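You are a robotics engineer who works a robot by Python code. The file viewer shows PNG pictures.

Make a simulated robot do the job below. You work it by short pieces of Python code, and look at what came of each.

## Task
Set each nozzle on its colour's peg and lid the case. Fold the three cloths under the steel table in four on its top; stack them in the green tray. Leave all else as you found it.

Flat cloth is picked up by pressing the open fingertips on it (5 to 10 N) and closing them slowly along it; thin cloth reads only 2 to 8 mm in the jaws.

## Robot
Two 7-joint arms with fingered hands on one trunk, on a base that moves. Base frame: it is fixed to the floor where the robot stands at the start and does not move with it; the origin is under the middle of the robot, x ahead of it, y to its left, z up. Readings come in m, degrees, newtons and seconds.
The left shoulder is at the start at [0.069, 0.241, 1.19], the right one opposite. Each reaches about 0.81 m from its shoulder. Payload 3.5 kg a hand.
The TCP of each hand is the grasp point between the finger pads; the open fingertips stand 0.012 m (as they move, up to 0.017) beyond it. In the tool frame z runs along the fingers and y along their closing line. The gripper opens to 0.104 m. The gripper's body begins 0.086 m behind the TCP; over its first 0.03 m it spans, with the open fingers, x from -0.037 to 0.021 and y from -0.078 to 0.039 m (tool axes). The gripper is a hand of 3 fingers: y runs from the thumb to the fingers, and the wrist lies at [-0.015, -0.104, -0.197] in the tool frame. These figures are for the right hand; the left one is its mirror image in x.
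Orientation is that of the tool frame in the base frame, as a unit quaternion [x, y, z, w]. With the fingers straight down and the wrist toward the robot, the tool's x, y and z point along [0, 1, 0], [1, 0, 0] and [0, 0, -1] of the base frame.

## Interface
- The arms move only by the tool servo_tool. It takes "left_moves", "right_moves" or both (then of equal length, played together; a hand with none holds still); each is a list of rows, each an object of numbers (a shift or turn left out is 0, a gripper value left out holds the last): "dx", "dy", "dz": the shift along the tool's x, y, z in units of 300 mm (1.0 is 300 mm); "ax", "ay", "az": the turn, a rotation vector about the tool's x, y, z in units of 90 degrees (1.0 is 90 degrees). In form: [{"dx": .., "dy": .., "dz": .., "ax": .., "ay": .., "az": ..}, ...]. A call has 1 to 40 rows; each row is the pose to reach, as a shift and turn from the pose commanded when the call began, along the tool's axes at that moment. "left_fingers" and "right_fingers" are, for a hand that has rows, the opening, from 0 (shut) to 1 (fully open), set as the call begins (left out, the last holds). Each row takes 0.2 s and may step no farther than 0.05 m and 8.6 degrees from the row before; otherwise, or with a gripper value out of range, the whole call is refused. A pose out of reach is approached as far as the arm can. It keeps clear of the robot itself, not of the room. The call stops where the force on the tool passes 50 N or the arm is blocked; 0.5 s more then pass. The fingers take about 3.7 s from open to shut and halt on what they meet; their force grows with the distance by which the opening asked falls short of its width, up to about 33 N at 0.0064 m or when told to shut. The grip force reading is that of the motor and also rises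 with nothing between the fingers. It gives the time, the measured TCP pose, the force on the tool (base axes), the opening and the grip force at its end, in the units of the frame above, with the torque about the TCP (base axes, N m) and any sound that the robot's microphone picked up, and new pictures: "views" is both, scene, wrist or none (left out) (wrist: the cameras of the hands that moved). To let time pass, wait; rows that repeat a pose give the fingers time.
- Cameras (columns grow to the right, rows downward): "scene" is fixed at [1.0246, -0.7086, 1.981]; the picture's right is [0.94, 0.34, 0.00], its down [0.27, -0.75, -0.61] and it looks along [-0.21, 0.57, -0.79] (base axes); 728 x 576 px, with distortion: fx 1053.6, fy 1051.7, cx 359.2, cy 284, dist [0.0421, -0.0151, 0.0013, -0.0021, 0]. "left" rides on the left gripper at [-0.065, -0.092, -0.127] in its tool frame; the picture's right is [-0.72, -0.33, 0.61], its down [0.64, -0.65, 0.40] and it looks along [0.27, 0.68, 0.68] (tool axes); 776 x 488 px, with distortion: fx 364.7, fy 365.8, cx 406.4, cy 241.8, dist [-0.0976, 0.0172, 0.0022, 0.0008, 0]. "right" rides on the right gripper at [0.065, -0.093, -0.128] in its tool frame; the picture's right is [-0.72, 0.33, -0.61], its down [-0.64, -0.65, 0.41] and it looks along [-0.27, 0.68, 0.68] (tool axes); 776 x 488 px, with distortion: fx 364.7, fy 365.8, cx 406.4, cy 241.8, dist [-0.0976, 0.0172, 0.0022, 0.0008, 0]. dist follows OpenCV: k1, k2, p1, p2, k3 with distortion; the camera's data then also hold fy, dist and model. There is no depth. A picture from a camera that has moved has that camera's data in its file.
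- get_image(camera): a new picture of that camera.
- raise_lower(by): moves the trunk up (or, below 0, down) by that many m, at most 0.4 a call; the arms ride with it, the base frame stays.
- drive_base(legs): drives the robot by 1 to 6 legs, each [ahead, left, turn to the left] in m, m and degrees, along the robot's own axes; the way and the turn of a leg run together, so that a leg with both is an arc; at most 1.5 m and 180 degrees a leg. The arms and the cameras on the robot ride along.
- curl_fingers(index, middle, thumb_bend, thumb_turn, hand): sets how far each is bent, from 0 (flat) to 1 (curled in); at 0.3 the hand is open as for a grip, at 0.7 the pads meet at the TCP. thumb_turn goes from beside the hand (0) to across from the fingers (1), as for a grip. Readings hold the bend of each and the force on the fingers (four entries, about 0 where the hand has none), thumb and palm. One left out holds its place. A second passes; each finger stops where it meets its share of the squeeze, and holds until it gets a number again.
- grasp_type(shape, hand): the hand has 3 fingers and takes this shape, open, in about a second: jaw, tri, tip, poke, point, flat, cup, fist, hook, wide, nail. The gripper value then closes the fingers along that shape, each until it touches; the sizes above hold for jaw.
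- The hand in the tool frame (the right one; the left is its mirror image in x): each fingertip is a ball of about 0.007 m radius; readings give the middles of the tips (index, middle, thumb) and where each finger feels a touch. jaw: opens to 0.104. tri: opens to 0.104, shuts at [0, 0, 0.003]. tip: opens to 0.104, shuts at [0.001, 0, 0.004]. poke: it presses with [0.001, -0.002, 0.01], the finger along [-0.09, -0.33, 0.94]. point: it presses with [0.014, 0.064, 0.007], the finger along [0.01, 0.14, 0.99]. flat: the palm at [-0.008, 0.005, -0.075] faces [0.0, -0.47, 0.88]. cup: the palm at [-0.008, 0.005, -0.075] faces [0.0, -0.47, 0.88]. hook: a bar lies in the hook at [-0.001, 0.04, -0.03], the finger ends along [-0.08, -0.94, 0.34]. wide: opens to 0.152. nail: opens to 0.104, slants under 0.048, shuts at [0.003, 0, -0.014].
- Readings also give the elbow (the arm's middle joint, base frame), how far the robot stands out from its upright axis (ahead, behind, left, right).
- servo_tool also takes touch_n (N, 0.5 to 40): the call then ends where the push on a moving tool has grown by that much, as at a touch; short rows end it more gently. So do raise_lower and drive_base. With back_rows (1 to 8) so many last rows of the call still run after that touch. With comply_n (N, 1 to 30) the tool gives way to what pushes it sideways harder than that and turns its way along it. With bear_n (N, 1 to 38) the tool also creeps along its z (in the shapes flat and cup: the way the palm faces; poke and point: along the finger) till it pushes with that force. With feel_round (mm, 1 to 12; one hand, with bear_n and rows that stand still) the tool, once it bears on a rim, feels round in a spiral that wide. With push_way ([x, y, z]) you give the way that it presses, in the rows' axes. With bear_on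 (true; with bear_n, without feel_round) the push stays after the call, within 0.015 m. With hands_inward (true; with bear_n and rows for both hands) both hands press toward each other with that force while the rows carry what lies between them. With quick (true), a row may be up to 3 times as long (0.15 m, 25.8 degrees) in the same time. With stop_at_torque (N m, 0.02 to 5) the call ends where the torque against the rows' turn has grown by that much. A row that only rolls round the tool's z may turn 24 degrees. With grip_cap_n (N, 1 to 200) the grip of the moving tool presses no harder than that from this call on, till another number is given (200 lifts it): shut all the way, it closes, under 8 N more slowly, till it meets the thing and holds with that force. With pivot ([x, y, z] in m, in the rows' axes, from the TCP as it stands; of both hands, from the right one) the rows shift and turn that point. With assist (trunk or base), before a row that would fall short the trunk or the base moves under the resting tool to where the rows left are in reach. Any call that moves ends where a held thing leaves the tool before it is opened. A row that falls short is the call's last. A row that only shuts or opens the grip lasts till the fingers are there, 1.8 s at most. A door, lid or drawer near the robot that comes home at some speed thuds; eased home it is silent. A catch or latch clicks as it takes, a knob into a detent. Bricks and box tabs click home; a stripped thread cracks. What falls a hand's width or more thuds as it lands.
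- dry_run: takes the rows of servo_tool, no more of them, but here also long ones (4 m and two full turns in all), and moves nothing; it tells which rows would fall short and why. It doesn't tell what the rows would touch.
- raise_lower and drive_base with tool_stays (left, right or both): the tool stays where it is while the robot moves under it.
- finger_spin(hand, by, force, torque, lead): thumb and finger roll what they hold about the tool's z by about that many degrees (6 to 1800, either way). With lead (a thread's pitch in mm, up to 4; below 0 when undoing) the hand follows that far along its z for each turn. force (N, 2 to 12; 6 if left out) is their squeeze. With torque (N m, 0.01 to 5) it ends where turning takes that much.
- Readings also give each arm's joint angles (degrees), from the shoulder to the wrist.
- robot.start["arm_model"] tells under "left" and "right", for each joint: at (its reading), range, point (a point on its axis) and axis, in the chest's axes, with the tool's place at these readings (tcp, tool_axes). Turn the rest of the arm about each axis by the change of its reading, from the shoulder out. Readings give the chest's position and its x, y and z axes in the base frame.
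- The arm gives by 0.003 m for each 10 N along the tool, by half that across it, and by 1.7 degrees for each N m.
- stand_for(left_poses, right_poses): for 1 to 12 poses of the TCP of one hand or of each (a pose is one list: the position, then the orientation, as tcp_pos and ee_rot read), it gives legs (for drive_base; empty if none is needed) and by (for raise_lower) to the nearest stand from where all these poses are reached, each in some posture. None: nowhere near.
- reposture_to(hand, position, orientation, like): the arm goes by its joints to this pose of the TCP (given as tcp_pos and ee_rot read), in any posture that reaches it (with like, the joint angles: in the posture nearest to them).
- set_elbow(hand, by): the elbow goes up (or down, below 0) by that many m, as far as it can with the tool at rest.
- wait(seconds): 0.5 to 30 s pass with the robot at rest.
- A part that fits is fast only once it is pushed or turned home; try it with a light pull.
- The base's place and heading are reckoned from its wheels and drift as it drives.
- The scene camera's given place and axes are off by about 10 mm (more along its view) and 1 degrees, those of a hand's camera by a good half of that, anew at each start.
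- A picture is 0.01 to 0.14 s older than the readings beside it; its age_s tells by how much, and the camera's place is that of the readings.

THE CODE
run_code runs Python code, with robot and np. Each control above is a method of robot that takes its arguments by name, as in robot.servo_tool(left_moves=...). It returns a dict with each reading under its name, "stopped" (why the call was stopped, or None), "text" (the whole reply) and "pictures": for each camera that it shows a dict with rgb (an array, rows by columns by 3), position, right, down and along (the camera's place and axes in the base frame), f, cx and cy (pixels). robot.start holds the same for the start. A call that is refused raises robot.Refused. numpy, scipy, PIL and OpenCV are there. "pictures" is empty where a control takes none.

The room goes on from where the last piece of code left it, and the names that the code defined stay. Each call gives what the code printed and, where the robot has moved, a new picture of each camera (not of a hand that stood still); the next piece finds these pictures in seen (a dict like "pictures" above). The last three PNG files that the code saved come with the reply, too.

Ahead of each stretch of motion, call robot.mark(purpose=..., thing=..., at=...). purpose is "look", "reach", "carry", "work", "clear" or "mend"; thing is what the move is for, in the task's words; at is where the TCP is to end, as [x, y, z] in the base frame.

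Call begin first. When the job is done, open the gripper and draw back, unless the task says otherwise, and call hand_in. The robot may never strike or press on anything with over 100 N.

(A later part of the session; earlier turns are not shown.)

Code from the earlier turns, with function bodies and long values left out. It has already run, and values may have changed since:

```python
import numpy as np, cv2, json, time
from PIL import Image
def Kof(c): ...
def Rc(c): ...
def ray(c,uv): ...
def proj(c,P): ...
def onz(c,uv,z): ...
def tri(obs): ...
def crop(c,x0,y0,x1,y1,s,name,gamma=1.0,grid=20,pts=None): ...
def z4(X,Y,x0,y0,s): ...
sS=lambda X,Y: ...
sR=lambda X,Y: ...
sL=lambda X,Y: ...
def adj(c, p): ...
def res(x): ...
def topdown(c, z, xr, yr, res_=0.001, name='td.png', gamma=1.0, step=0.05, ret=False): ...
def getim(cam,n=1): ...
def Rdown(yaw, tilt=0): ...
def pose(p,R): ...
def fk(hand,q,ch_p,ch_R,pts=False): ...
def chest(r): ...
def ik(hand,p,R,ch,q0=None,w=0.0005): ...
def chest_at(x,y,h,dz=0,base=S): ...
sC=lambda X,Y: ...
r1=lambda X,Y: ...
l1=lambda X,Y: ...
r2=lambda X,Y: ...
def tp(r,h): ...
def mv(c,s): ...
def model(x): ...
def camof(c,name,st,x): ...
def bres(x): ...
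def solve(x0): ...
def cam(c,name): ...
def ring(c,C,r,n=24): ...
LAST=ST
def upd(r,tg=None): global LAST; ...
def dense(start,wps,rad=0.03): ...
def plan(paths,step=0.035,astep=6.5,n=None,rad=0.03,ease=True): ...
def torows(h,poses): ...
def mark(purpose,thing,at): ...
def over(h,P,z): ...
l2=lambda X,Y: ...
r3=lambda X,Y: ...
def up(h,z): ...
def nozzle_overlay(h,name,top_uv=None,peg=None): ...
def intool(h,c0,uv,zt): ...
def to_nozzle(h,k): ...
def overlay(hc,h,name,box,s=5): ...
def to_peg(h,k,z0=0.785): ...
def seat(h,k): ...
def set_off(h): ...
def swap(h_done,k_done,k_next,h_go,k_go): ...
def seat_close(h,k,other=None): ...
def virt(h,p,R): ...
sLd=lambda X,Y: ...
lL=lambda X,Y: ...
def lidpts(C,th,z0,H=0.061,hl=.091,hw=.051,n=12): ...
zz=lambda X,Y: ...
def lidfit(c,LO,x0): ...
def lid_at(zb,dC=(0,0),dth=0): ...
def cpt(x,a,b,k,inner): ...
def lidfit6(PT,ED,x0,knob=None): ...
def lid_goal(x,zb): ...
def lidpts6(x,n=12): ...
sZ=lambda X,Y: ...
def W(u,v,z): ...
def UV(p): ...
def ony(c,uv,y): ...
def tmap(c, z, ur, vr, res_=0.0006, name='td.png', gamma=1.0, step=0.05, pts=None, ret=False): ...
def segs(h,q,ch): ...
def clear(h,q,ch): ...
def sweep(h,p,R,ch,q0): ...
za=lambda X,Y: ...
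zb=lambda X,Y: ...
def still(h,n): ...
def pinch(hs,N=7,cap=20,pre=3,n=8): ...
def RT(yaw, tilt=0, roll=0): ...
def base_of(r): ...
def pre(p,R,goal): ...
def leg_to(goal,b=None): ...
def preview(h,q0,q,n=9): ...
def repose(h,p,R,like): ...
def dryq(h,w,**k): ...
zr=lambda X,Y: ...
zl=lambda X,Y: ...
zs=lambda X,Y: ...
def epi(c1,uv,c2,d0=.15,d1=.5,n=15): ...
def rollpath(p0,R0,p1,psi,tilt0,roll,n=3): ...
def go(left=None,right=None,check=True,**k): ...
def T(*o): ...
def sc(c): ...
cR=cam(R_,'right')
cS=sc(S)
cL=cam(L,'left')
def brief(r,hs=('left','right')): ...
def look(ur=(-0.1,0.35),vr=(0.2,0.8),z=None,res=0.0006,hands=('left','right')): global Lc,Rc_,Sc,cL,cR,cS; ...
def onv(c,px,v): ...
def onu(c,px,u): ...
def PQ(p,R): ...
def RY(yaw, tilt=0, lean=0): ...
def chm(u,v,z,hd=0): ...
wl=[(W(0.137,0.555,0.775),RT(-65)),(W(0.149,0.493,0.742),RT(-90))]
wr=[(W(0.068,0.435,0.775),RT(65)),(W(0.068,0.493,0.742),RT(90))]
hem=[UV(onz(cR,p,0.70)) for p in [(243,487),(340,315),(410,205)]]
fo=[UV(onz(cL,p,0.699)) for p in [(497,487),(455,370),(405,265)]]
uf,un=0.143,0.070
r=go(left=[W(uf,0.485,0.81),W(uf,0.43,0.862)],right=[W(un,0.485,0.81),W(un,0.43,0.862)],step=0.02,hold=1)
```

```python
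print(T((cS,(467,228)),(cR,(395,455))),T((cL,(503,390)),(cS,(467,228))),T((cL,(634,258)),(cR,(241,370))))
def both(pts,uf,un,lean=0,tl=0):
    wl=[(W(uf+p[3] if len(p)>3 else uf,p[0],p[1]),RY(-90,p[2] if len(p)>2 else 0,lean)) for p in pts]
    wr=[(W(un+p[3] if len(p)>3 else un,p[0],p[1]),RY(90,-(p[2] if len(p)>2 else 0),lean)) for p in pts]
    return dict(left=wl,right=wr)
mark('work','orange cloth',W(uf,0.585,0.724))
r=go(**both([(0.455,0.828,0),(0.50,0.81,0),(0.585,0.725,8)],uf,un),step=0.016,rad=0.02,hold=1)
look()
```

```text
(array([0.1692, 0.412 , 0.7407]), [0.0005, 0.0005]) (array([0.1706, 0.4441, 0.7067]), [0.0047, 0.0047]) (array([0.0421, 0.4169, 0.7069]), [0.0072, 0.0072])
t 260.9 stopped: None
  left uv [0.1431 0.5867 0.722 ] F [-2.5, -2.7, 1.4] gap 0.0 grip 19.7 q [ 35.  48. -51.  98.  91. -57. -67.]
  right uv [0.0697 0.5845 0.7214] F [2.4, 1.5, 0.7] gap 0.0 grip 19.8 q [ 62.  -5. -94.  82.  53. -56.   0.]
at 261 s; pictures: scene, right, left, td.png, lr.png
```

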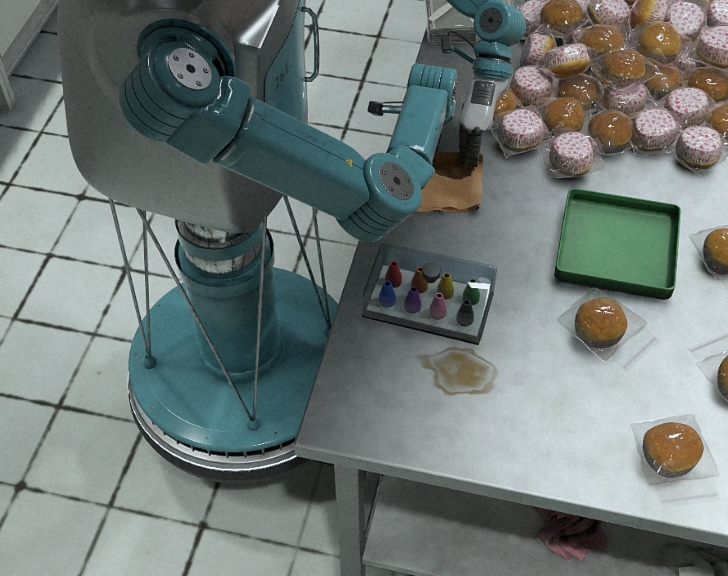

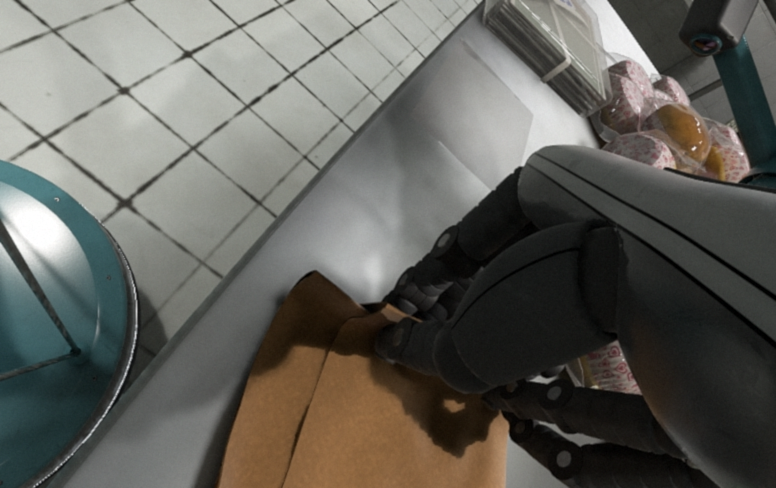

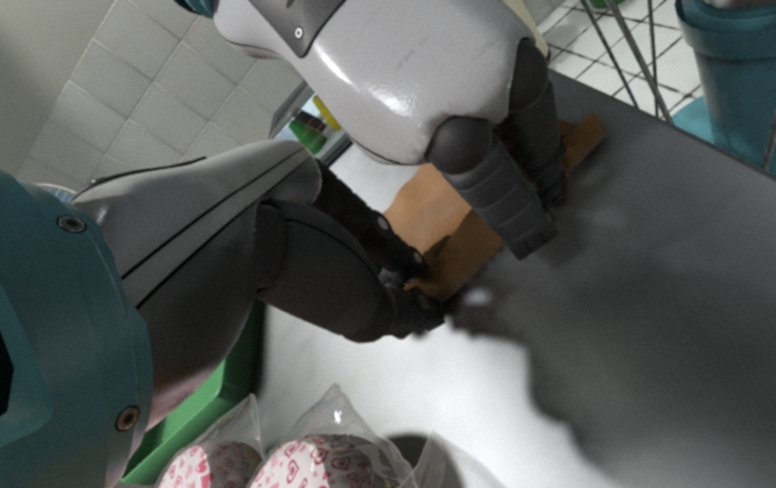

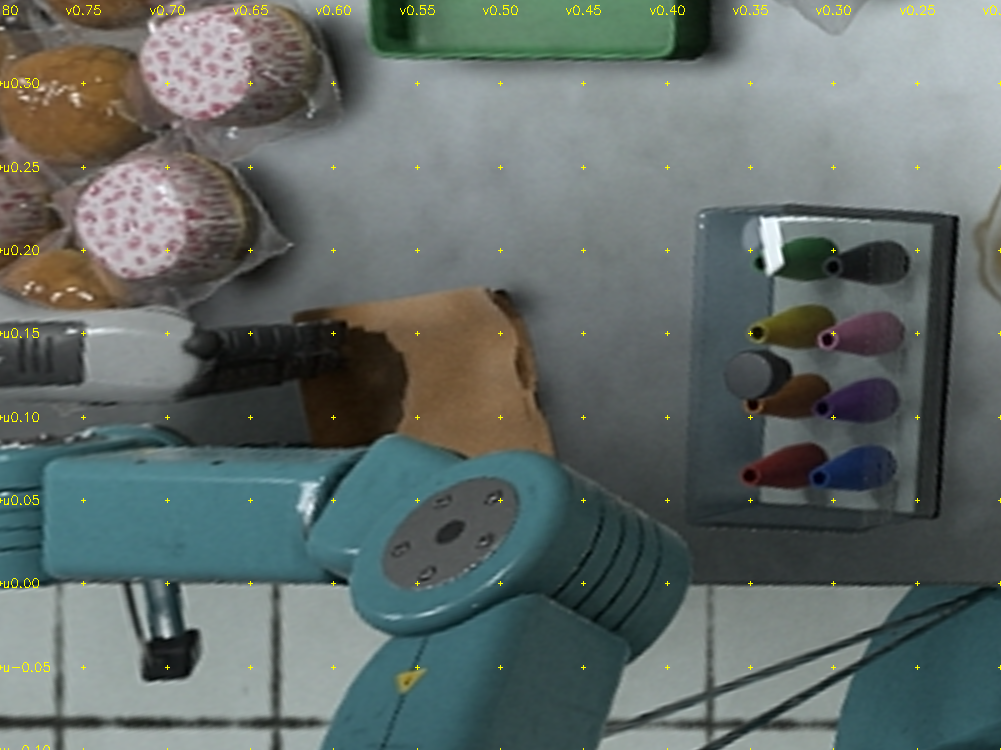

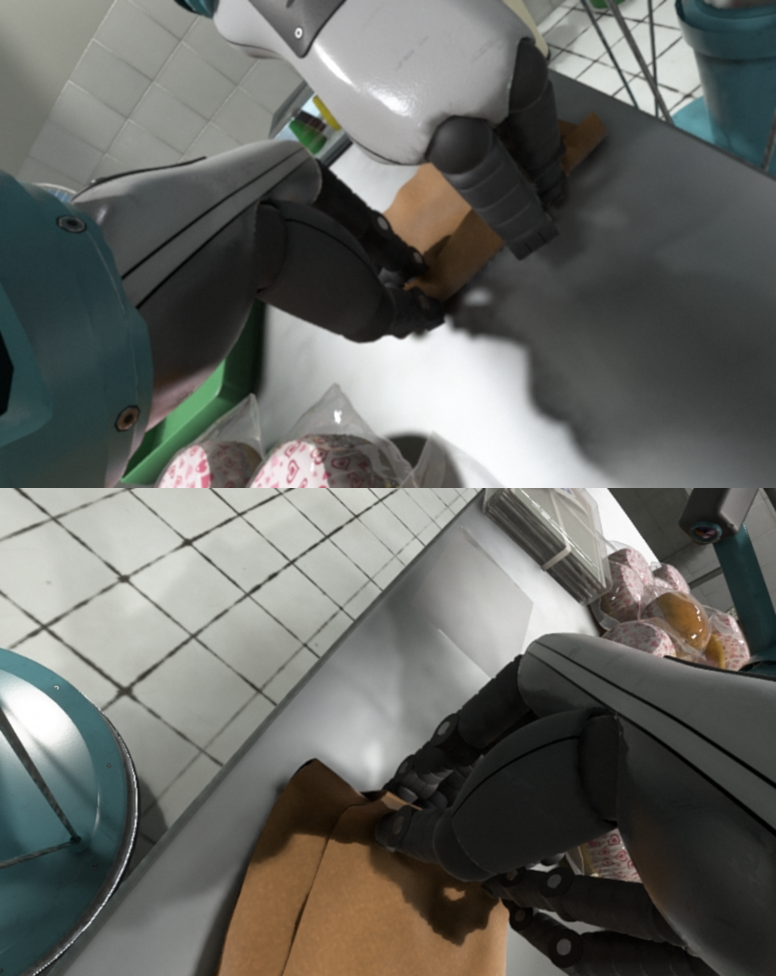

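```python
crop(Sc,410,145,500,225,10,'s.png',gamma=0.8)
b=UV(np.array([*LAST['robot x, y, heading'][:2],0]));print(b,LAST['chest position'])
for cz in (1.16,1.10,1.06,1.02):
  ch=chm(b[0],b[1],cz,0.3)
  for ln in (15,20,25):
    out=[]
    for h,yw,uu in(('left',-90,0.45),('right',90,0.378)):
        q=np.array(LAST[h+'_joint angles'])
        for (v,z) in[(0.36,0.835),(0.45,0.80),(0.52,0.735)]:
            q,e,ea=ik(h,W(uu,v,z),RY(yw,0,ln),ch,q)
            out.append((h[0],round(float(e),3),int(q[3])))
    print(cz,ln,out)
```

```text
[-0.2514  0.4206  0.    ] [0.4318, 0.3337, 1.1611]
1.16 15 [('l', 0.012, 11), ('l', 0.008, 11), ('l', 0.012, 11), ('r', 0.0, 59), ('r', 0.0, 42), ('r', 0.007, 11)]
1.16 20 [('l', 0.009, 11), ('l', 0.005, 11), ('l', 0.008, 11), ('r', 0.0, 66), ('r', 0.0, 51), ('r', 0.003, 11)]
1.16 25 [('l', 0.005, 11), ('l', 0.001, 11), ('l', 0.005, 11), ('r', 0.0, 72), ('r', 0.0, 58), ('r', 0.0, 14)]
1.1 15 [('l', 0.004, 11), ('l', 0.0, 11), ('l', 0.002, 11), ('r', 0.0, 72), ('r', 0.0, 61), ('r', 0.0, 36)]
1.1 20 [('l', 0.001, 11), ('l', 0.002, 3), ('l', 0.001, 3), ('r', 0.0, 78), ('r', 0.0, 68), ('r', 0.0, 46)]
1.1 25 [('l', 0.0, 32), ('l', 0.0, 47), ('l', 0.0, 42), ('r', 0.0, 83), ('r', 0.0, 73), ('r', 0.0, 53)]
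1.06 15 [('l', 0.001, 11), ('l', 0.003, 3), ('l', 0.003, 3), ('r', 0.0, 79), ('r', 0.0, 69), ('r', 0.0, 51)]
1.06 20 [('l', 0.0, 34), ('l', 0.0, 50), ('l', 0.0, 48), ('r', 0.0, 84), ('r', 0.0, 75), ('r', 0.0, 58)]
1.06 25 [('l', 0.0, 46), ('l', 0.0, 58), ('l', 0.0, 56), ('r', 0.0, 89), ('r', 0.0, 80), ('r', 0.0, 64)]
1.02 15 [('l', 0.0, 35), ('l', 0.0, 52), ('l', 0.0, 54), ('r', 0.0, 85), ('r', 0.0, 77), ('r', 0.0, 63)]
1.02 20 [('l', 0.0, 47), ('l', 0.0, 60), ('l', 0.0, 62), ('r', 0.0, 90), ('r', 0.0, 82), ('r', 0.0, 69)]
1.02 25 [('l', 0.0, 56), ('l', 0.0, 67), ('l', 0.0, 68), ('r', 0.0, 95), ('r', 0.0, 87), ('r', 0.0, 74)]
at 261 s; pictures: s.png
```

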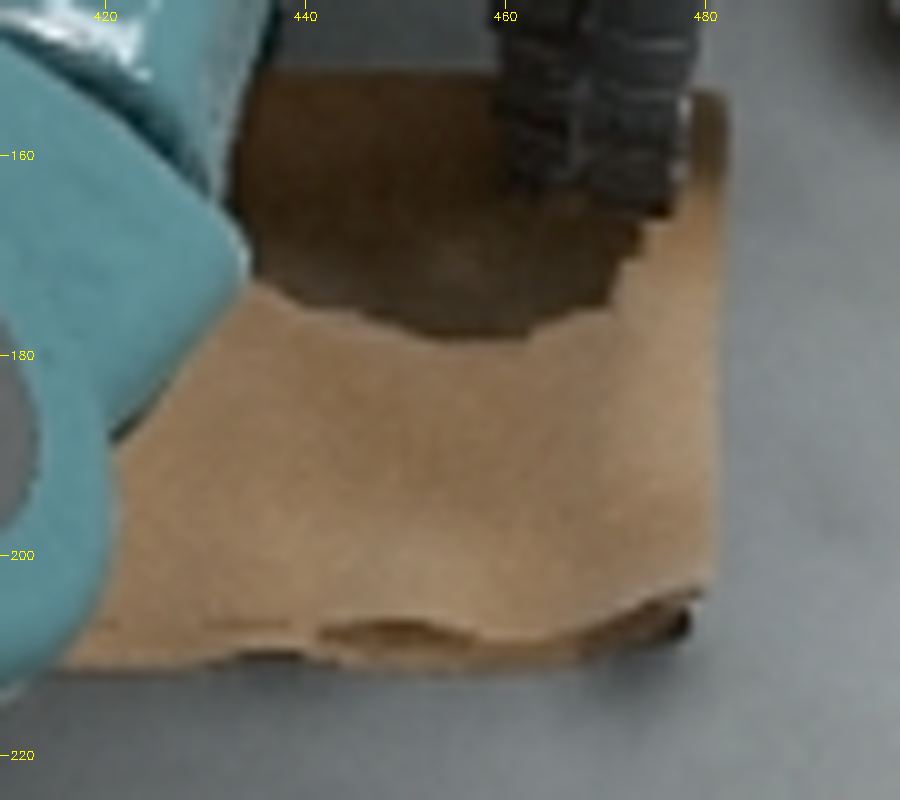

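```python
def pair(pts,gap=0.071,dv=0.0045):
    # pts: (u of the near hand, v, z, lean, tilt); left hand is the far one
    wl=[(W(p[0]+gap,p[1]-dv,p[2]),RY(-90,p[4],p[3])) for p in pts]
    wr=[(W(p[0],p[1]+dv,p[2]),RY(90,-p[4],p[3])) for p in pts]
    return dict(left=wl,right=wr)
mark('carry','orange cloth',W(0.451,0.515,0.735))
r=go(**pair([(0.075,0.52,0.80,0,4),(0.11,0.47,0.872,4,0),(0.22,0.42,0.872,12,0)]),step=0.028)
r=robot.raise_lower(by=-0.115,tool_stays='both');upd(r);brief(r);print(r['chest position'],r['chest axes'],UV(np.array(r['left_elbow'])),UV(np.array(r['right_elbow'])))
look(ur=(0.1,0.55))
```

```text
t 264.1 stopped: None
  left uv [0.2911 0.4162 0.869 ] F [-1.4, -0.4, -0.1] gap 0.0 grip 20.3 q [ 66.  16. -57.  83.  69. -69. -42.]
  right uv [0.2202 0.4243 0.8681] F [0.7, 0.9, -0.6] gap 0.0 grip 20.4 q [ 77.  28. -79. 103.  72. -56. -22.]
t 266.4 stopped: None
  left uv [0.2915 0.4168 0.8691] F [-1.1, -0.6, 0.1] gap 0.0 grip 20.1 q [ 82.  18. -52.  99.  73. -82. -27.]
  right uv [0.2207 0.4243 0.8682] F [1.2, 0.3, 0.0] gap 0.0 grip 19.8 q [ 94.  29. -70. 116.  79. -69.  -9.]
[0.4766, 0.3396, 1.0455] [[0.9487, 0.1243, -0.2909], [-0.1299, 0.9915, 0.0], [0.2884, 0.0378, 0.9568]] [0.1419 0.7346 0.933 ] [0.1442 0.0571 0.986 ]
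at 267 s; pictures: scene, right, left, td.png, lr.png
```

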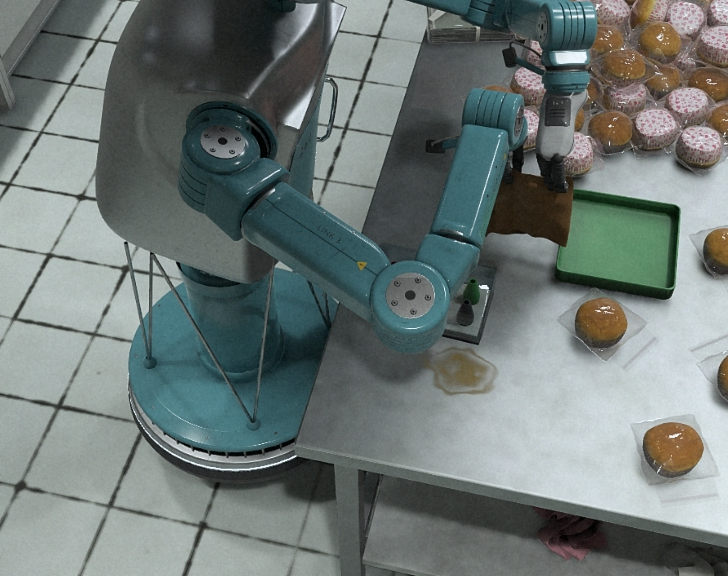

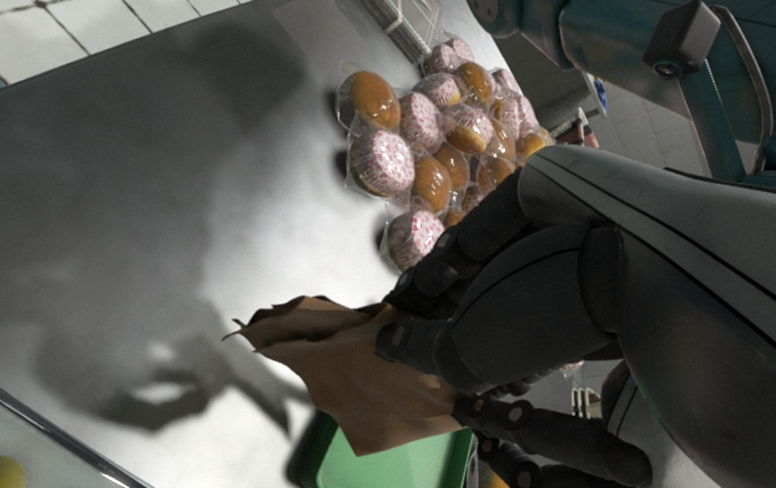

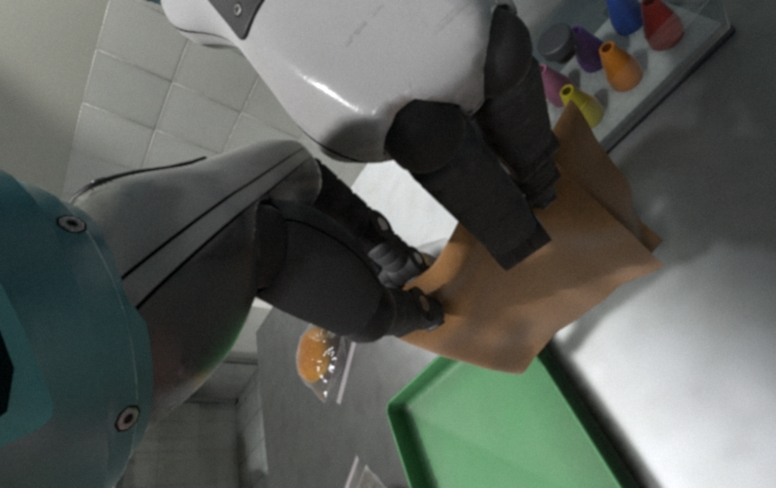

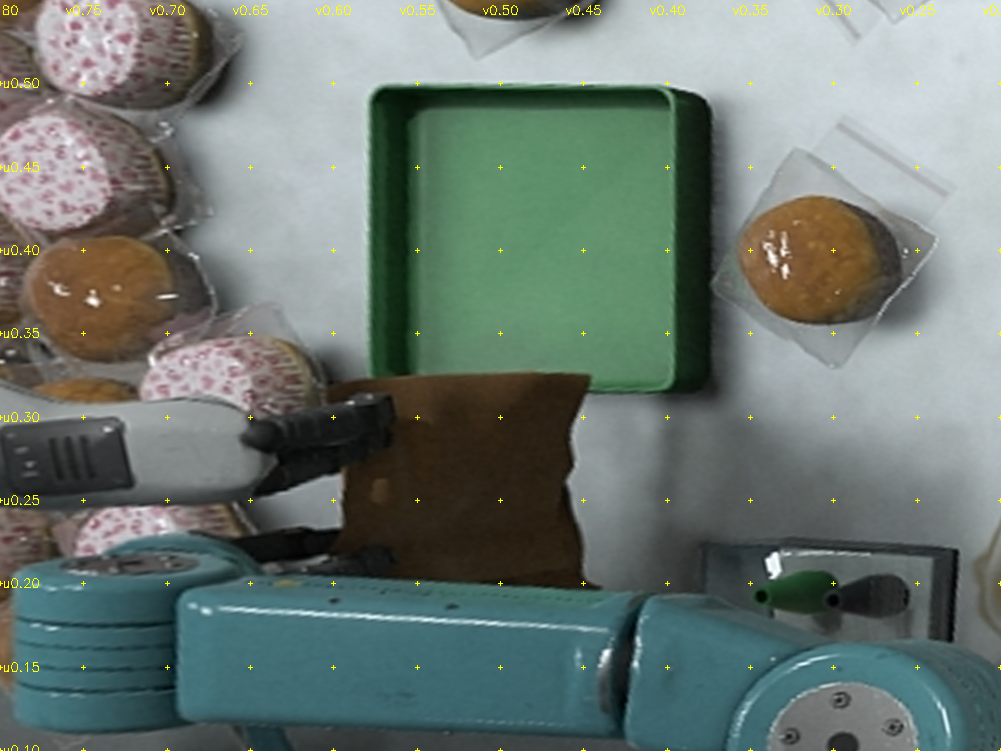

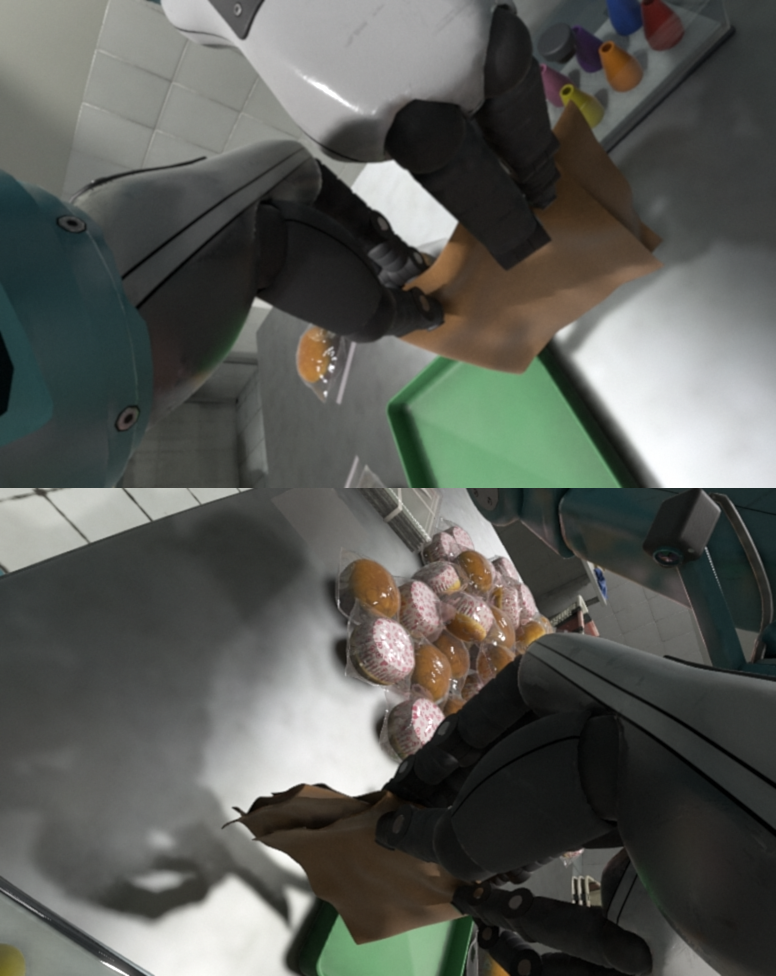

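```python
print('far',T((cS,(566,246)),(cR,(357,456))),T((cS,(566,246)),(cL,(523,373))))
for a in [(662,266),(662,241)]:
    for b in [(222,339),(254,350),(232,321)]: print(a,b,T((cL,a),(cR,b)))
print('tray far-right top corner',UV(onz(cL,(387,406),0.725)),'scene',UV(onz(cS,(677,287),0.725)))
crop(Rc_,200,270,420,470,4.5,'a.png',gamma=0.6)
crop(Lc,380,200,700,488,3,'b.png',gamma=0.7)
```

```text
far (array([0.3236, 0.3952, 0.7562]), [0.0, 0.0]) (array([0.3296, 0.4276, 0.7231]), [0.0049, 0.0049])
(662, 266) (222, 339) (array([0.2102, 0.4228, 0.6944]), [0.0017, 0.0017])
(662, 266) (254, 350) (array([0.2177, 0.4264, 0.7203]), [0.011, 0.011])
(662, 266) (232, 321) (array([0.2065, 0.4302, 0.7125]), [0.002, 0.002])
(662, 241) (222, 339) (array([0.2007, 0.4167, 0.7181]), [0.0048, 0.0048])
(662, 241) (254, 350) (array([0.2082, 0.4205, 0.7412]), [0.0131, 0.0131])
(662, 241) (232, 321) (array([0.1979, 0.4239, 0.7328]), [0.0013, 0.0013])
tray far-right top corner [0.4917 0.3695 0.725 ] scene [0.4973 0.3787 0.725 ]
at 267 s; pictures: a.png, b.png
```

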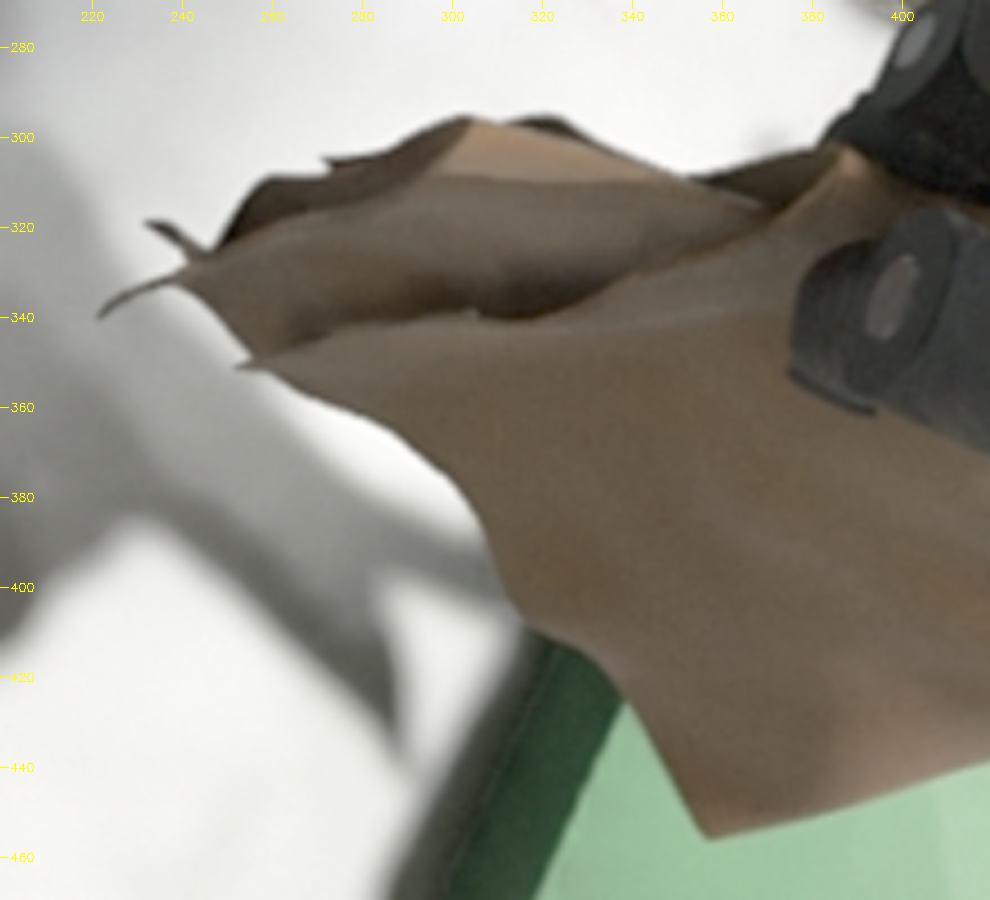

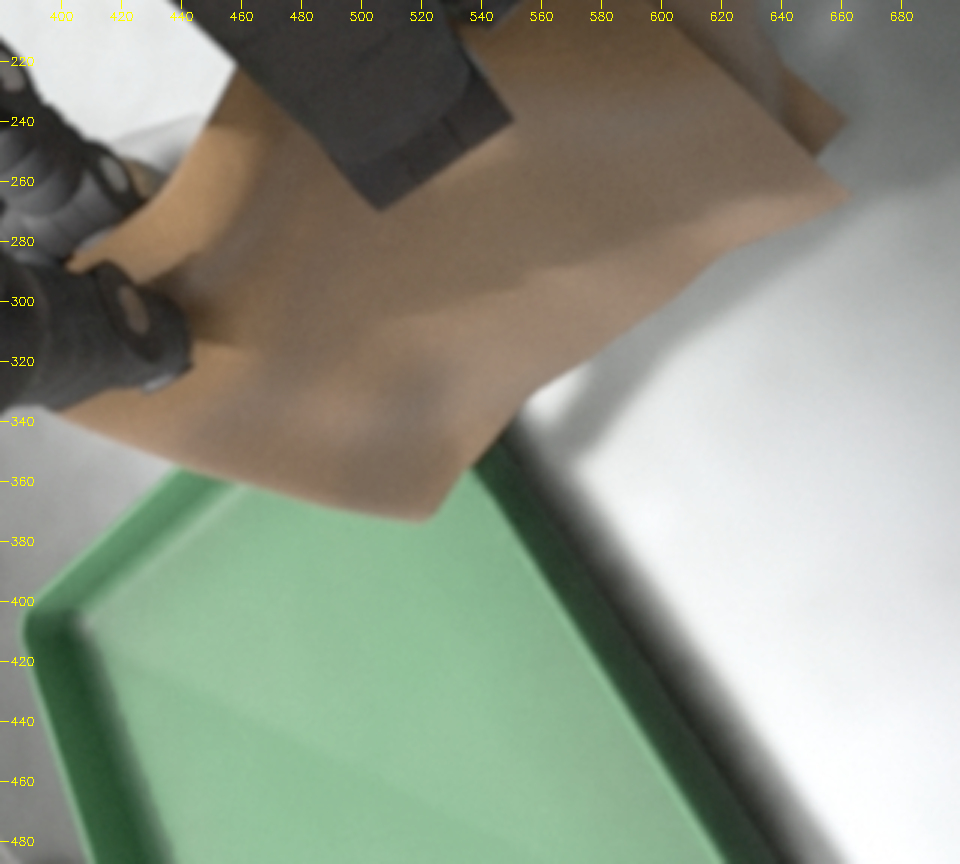

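```python
print('near',[UV(onz(cL,p,0.725)) for p in [(538,357),(580,421),(621,487)]])
print('far',[UV(onz(cL,p,0.725)) for p in [(390,425),(411,487)]],'right',[UV(onz(cL,p,0.725)) for p in [(396,395),(438,357)]])
print('scene near',[UV(onz(cS,p,0.725)) for p in [(556,270),(562,240)]],'far',[UV(onz(cS,p,0.725)) for p in [(677,270),(680,215)]],'right',[UV(onz(cS,p,0.725)) for p in [(570,274),(660,286)]],'left',[UV(onz(cS,p,0.725)) for p in [(585,191),(665,203)]])
un=0.376
pts=[(0.30,0.36,0.878,17,0),(un,0.345,0.865,20,0),(un,0.35,0.826,20,0),(un,0.42,0.805,20,0),(un,0.485,0.765,20,4),(un,0.508,0.738,20,8)]
go(**pair(pts),dry=True,step=0.018,rad=0.02)
```

```text
near [array([0.3159, 0.427 , 0.725 ]), array([0.3155, 0.4787, 0.725 ]), array([0.3162, 0.5219, 0.725 ])]
far [array([0.4963, 0.3882, 0.725 ]), array([0.4948, 0.4498, 0.725 ])] right [array([0.4734, 0.3671, 0.725 ]), array([0.4027, 0.3679, 0.725 ])]
scene near [array([0.3155, 0.3709, 0.725 ]), array([0.3175, 0.4339, 0.725 ])] far [array([0.4957, 0.4124, 0.725 ]), array([0.4947, 0.5289, 0.725 ])] right [array([0.3373, 0.3678, 0.725 ]), array([0.4723, 0.3749, 0.725 ])] left [array([0.3419, 0.5483, 0.725 ]), array([0.47  , 0.5501, 0.725 ])]
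dry 24 every row is in reach
left fingertips at the last pose, as now bent (base frame): [[1.053, 0.494, 0.729], [1.069, 0.496, 0.734], [1.057, 0.509, 0.729]]
right fingertips at the last pose, as now bent (base frame): [[0.982, 0.498, 0.728], [0.996, 0.501, 0.734], [0.988, 0.486, 0.732]]
at 267 s; pictures: scene
```

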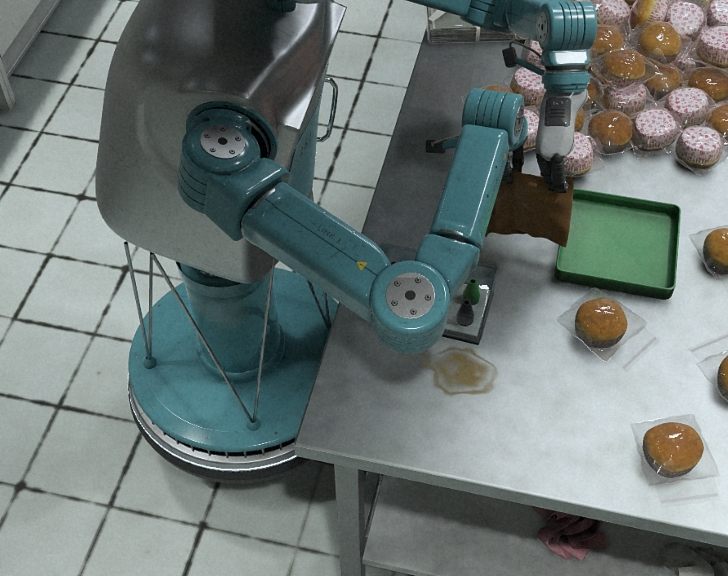

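```python
mark('carry','orange cloth',W(0.447,0.405,0.738))
pts=[(0.31,0.50,0.885,17,0),(un,0.578,0.875,20,0),(un,0.576,0.826,20,0),(un,0.50,0.803,20,0),(un,0.435,0.764,20,-4),(un,0.409,0.738,20,-8)]
r=go(**pair(pts),step=0.018,rad=0.02,hold=1)
look(ur=(0.2,0.6),vr=(0.25,0.7),res=0.0005)
```

```text
t 272.6 stopped: None
  left uv [0.4468 0.4055 0.7349] F [-1.7, -0.6, 0.6] gap 0.0 grip 20.2 q [ 84.  -2. -56.  43.  63. -62. -62.]
  right uv [0.3753 0.4131 0.7333] F [2.1, 0.9, -0.3] gap 0.0 grip 20.4 q [ 84.  25. -80.  78.  91. -42. -56.]
at 273 s; pictures: scene, right, left, td.png, lr.png
```

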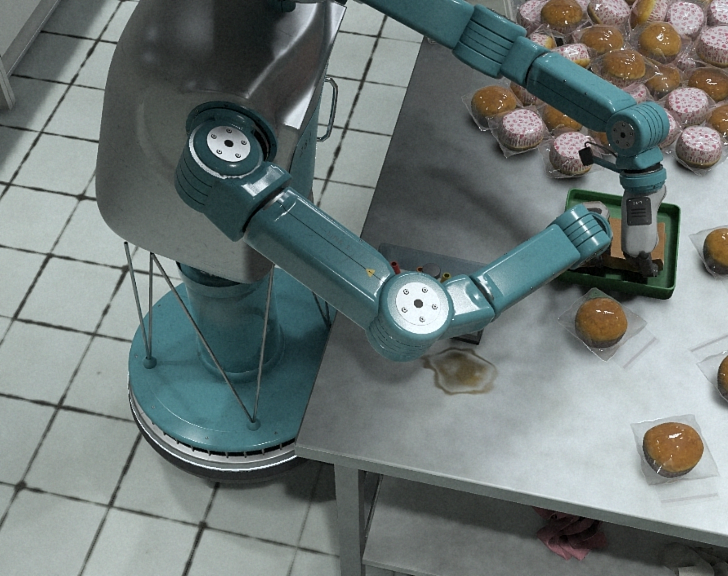

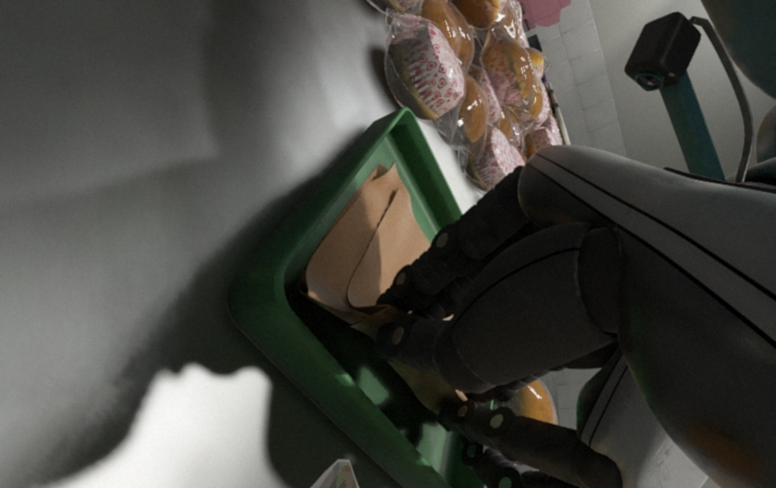

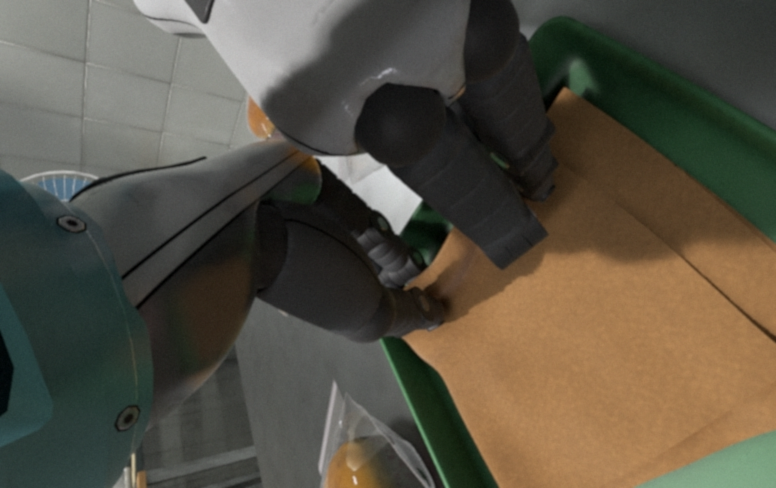

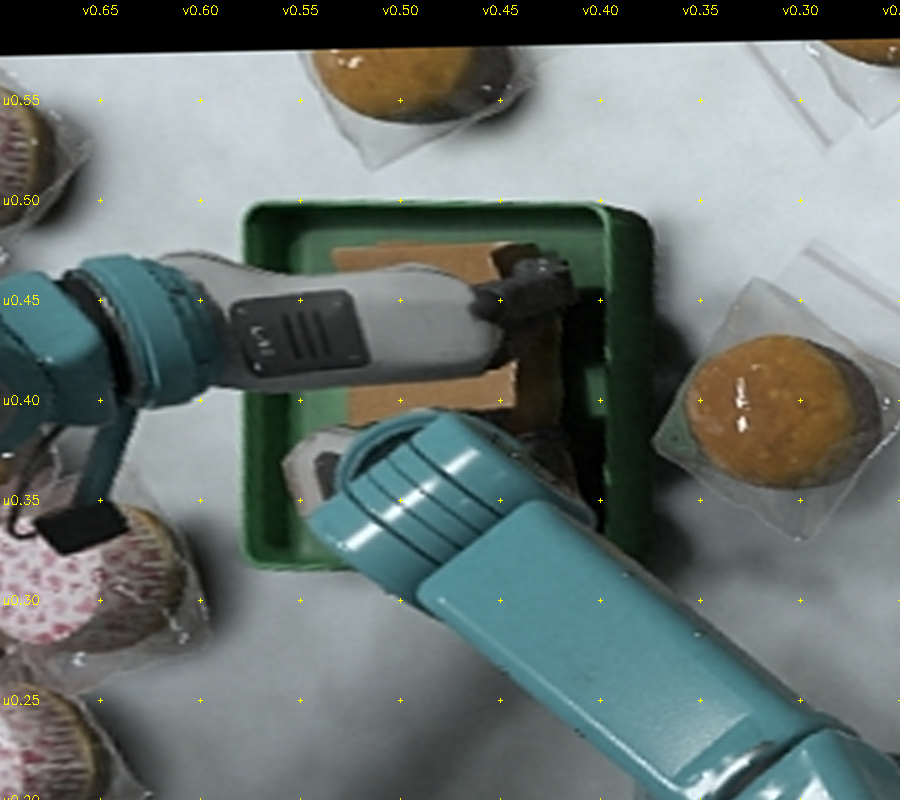

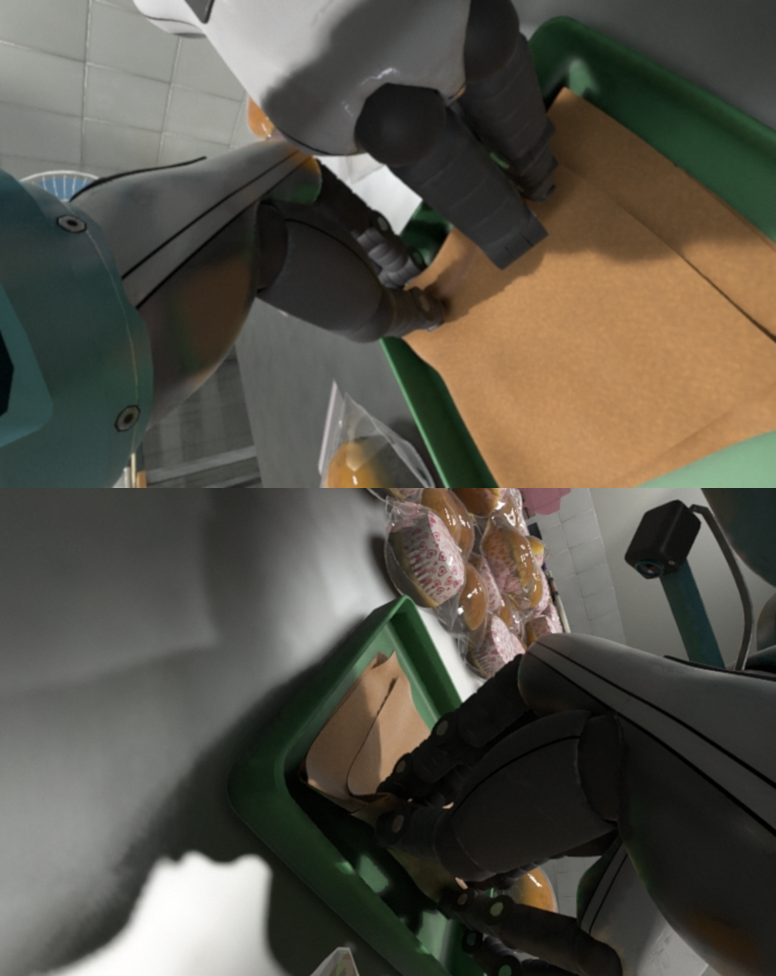

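```python
mark('clear','orange cloth',W(0.30,0.45,0.85))
r=go(**pair([(un,0.404,0.734,20,-10)]),quiet=True)
r=go(**pair([(un,0.405,0.741,20,-10)]),lf=0.25,rf=0.25,n=5,ease=False,quiet=True)
r=go(left=[(W(0.445,0.405,0.78),RY(-90,-6,20)),(W(0.33,0.56,0.87),RY(-50,0,10))],right=[(W(0.372,0.412,0.78),RY(90,6,20)),(W(0.24,0.33,0.87),RY(50,0,10))],step=0.035,astep=7.5)
look(ur=(0.2,0.6),vr=(0.25,0.7),res=0.0005,z=0.705)
```

```text
t 277.1 stopped: None
  left uv [0.3303 0.5611 0.8665] F [0.5, -0.3, 0.5] gap 0.0258 grip 0.0 q [ 82.  46. -57. 112.  67. -68.   6.]
  right uv [0.2404 0.3295 0.8697] F [0.5, 0.7, -0.8] gap 0.027 grip 0.1 q [ 96.  49. -75. 133.  59. -67.  34.]
at 277 s; pictures: scene, right, left, td.png, lr.png
```

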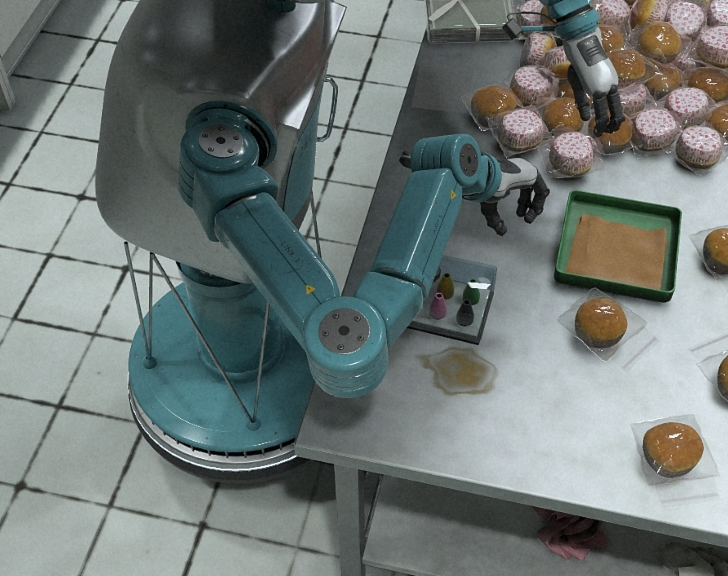

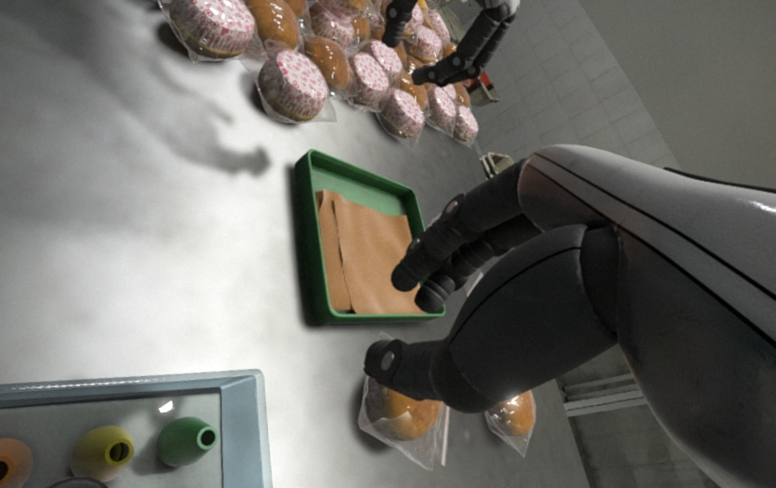

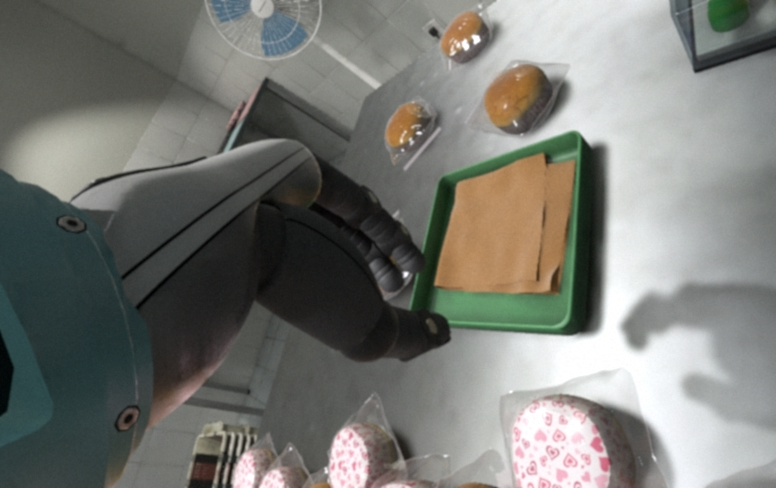

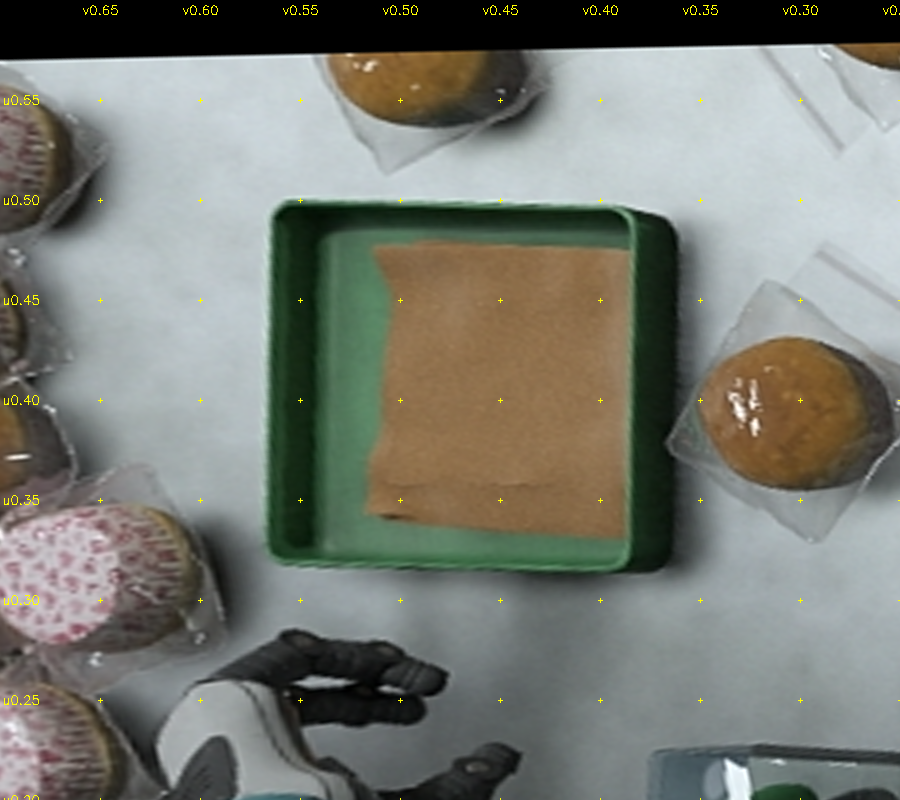

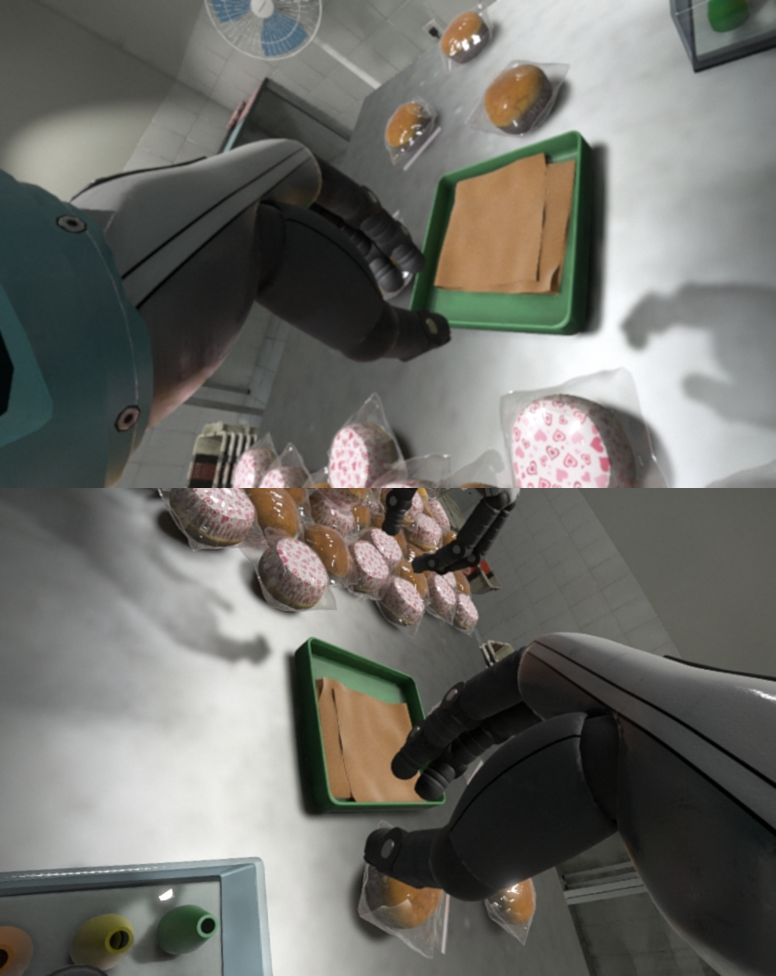

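```python
crop(Lc,400,110,620,350,4,'a.png',gamma=0.9)
print([UV(onz(cL,p,0.706)) for p in [(456,182),(545,153),(574,162),(559,292),(435,286)]])
print('tray',[UV(onz(cS,p,0.725)) for p in [(585,192.5),(665,205.5),(570,276),(660,289)]])
crop(Sc,500,480,728,576,4.5,'s.png',gamma=0.5)
for n in('A1','A2','A3'):
    a=globals()[n]; print(n,type(a),a.keys() if isinstance(a,dict) else '', UV(np.array(a['position'])) if 'position' in a else '')
Image.fromarray(np.vstack([(255*(globals()[n]['rgb']/255.)**0.7).astype(np.uint8) for n in('A1','A2','A3')])).save('b.png')
```

```text
[array([0.4847, 0.3605, 0.706 ]), array([0.3627, 0.3618, 0.706 ]), array([0.3313, 0.3837, 0.706 ]), array([0.3391, 0.5097, 0.706 ]), array([0.4869, 0.4968, 0.706 ])]
tray [array([0.3422, 0.5449, 0.725 ]), array([0.4704, 0.5446, 0.725 ]), array([0.3377, 0.3638, 0.725 ]), array([0.4726, 0.369 , 0.725 ])]
A1 <class 'dict'> dict_keys(['left', 'right']) 
A2 <class 'dict'> dict_keys(['position', 'right', 'down', 'along', 'f', 'cx', 'cy', 'fy', 'dist', 'model', 'age_s', 'rgb']) [-0.0106  0.3564  0.415 ]
A3 <class 'dict'> dict_keys(['position', 'right', 'down', 'along', 'f', 'cx', 'cy', 'fy', 'dist', 'model', 'age_s', 'rgb']) [0.0833 0.2914 0.3809]
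Traceback (most recent call last):
  File "code125", line 8, in <module>
    Image.fromarray(np.vstack([(255*(globals()[n]['rgb']/255.)**0.7).astype(np.uint8) for n in('A1','A2','A3')])).save('b.png')
                                     ~~~~~~~~~~~~^^^^^^^
KeyError: 'rgb'
at 277 s; pictures: a.png, s.png
```

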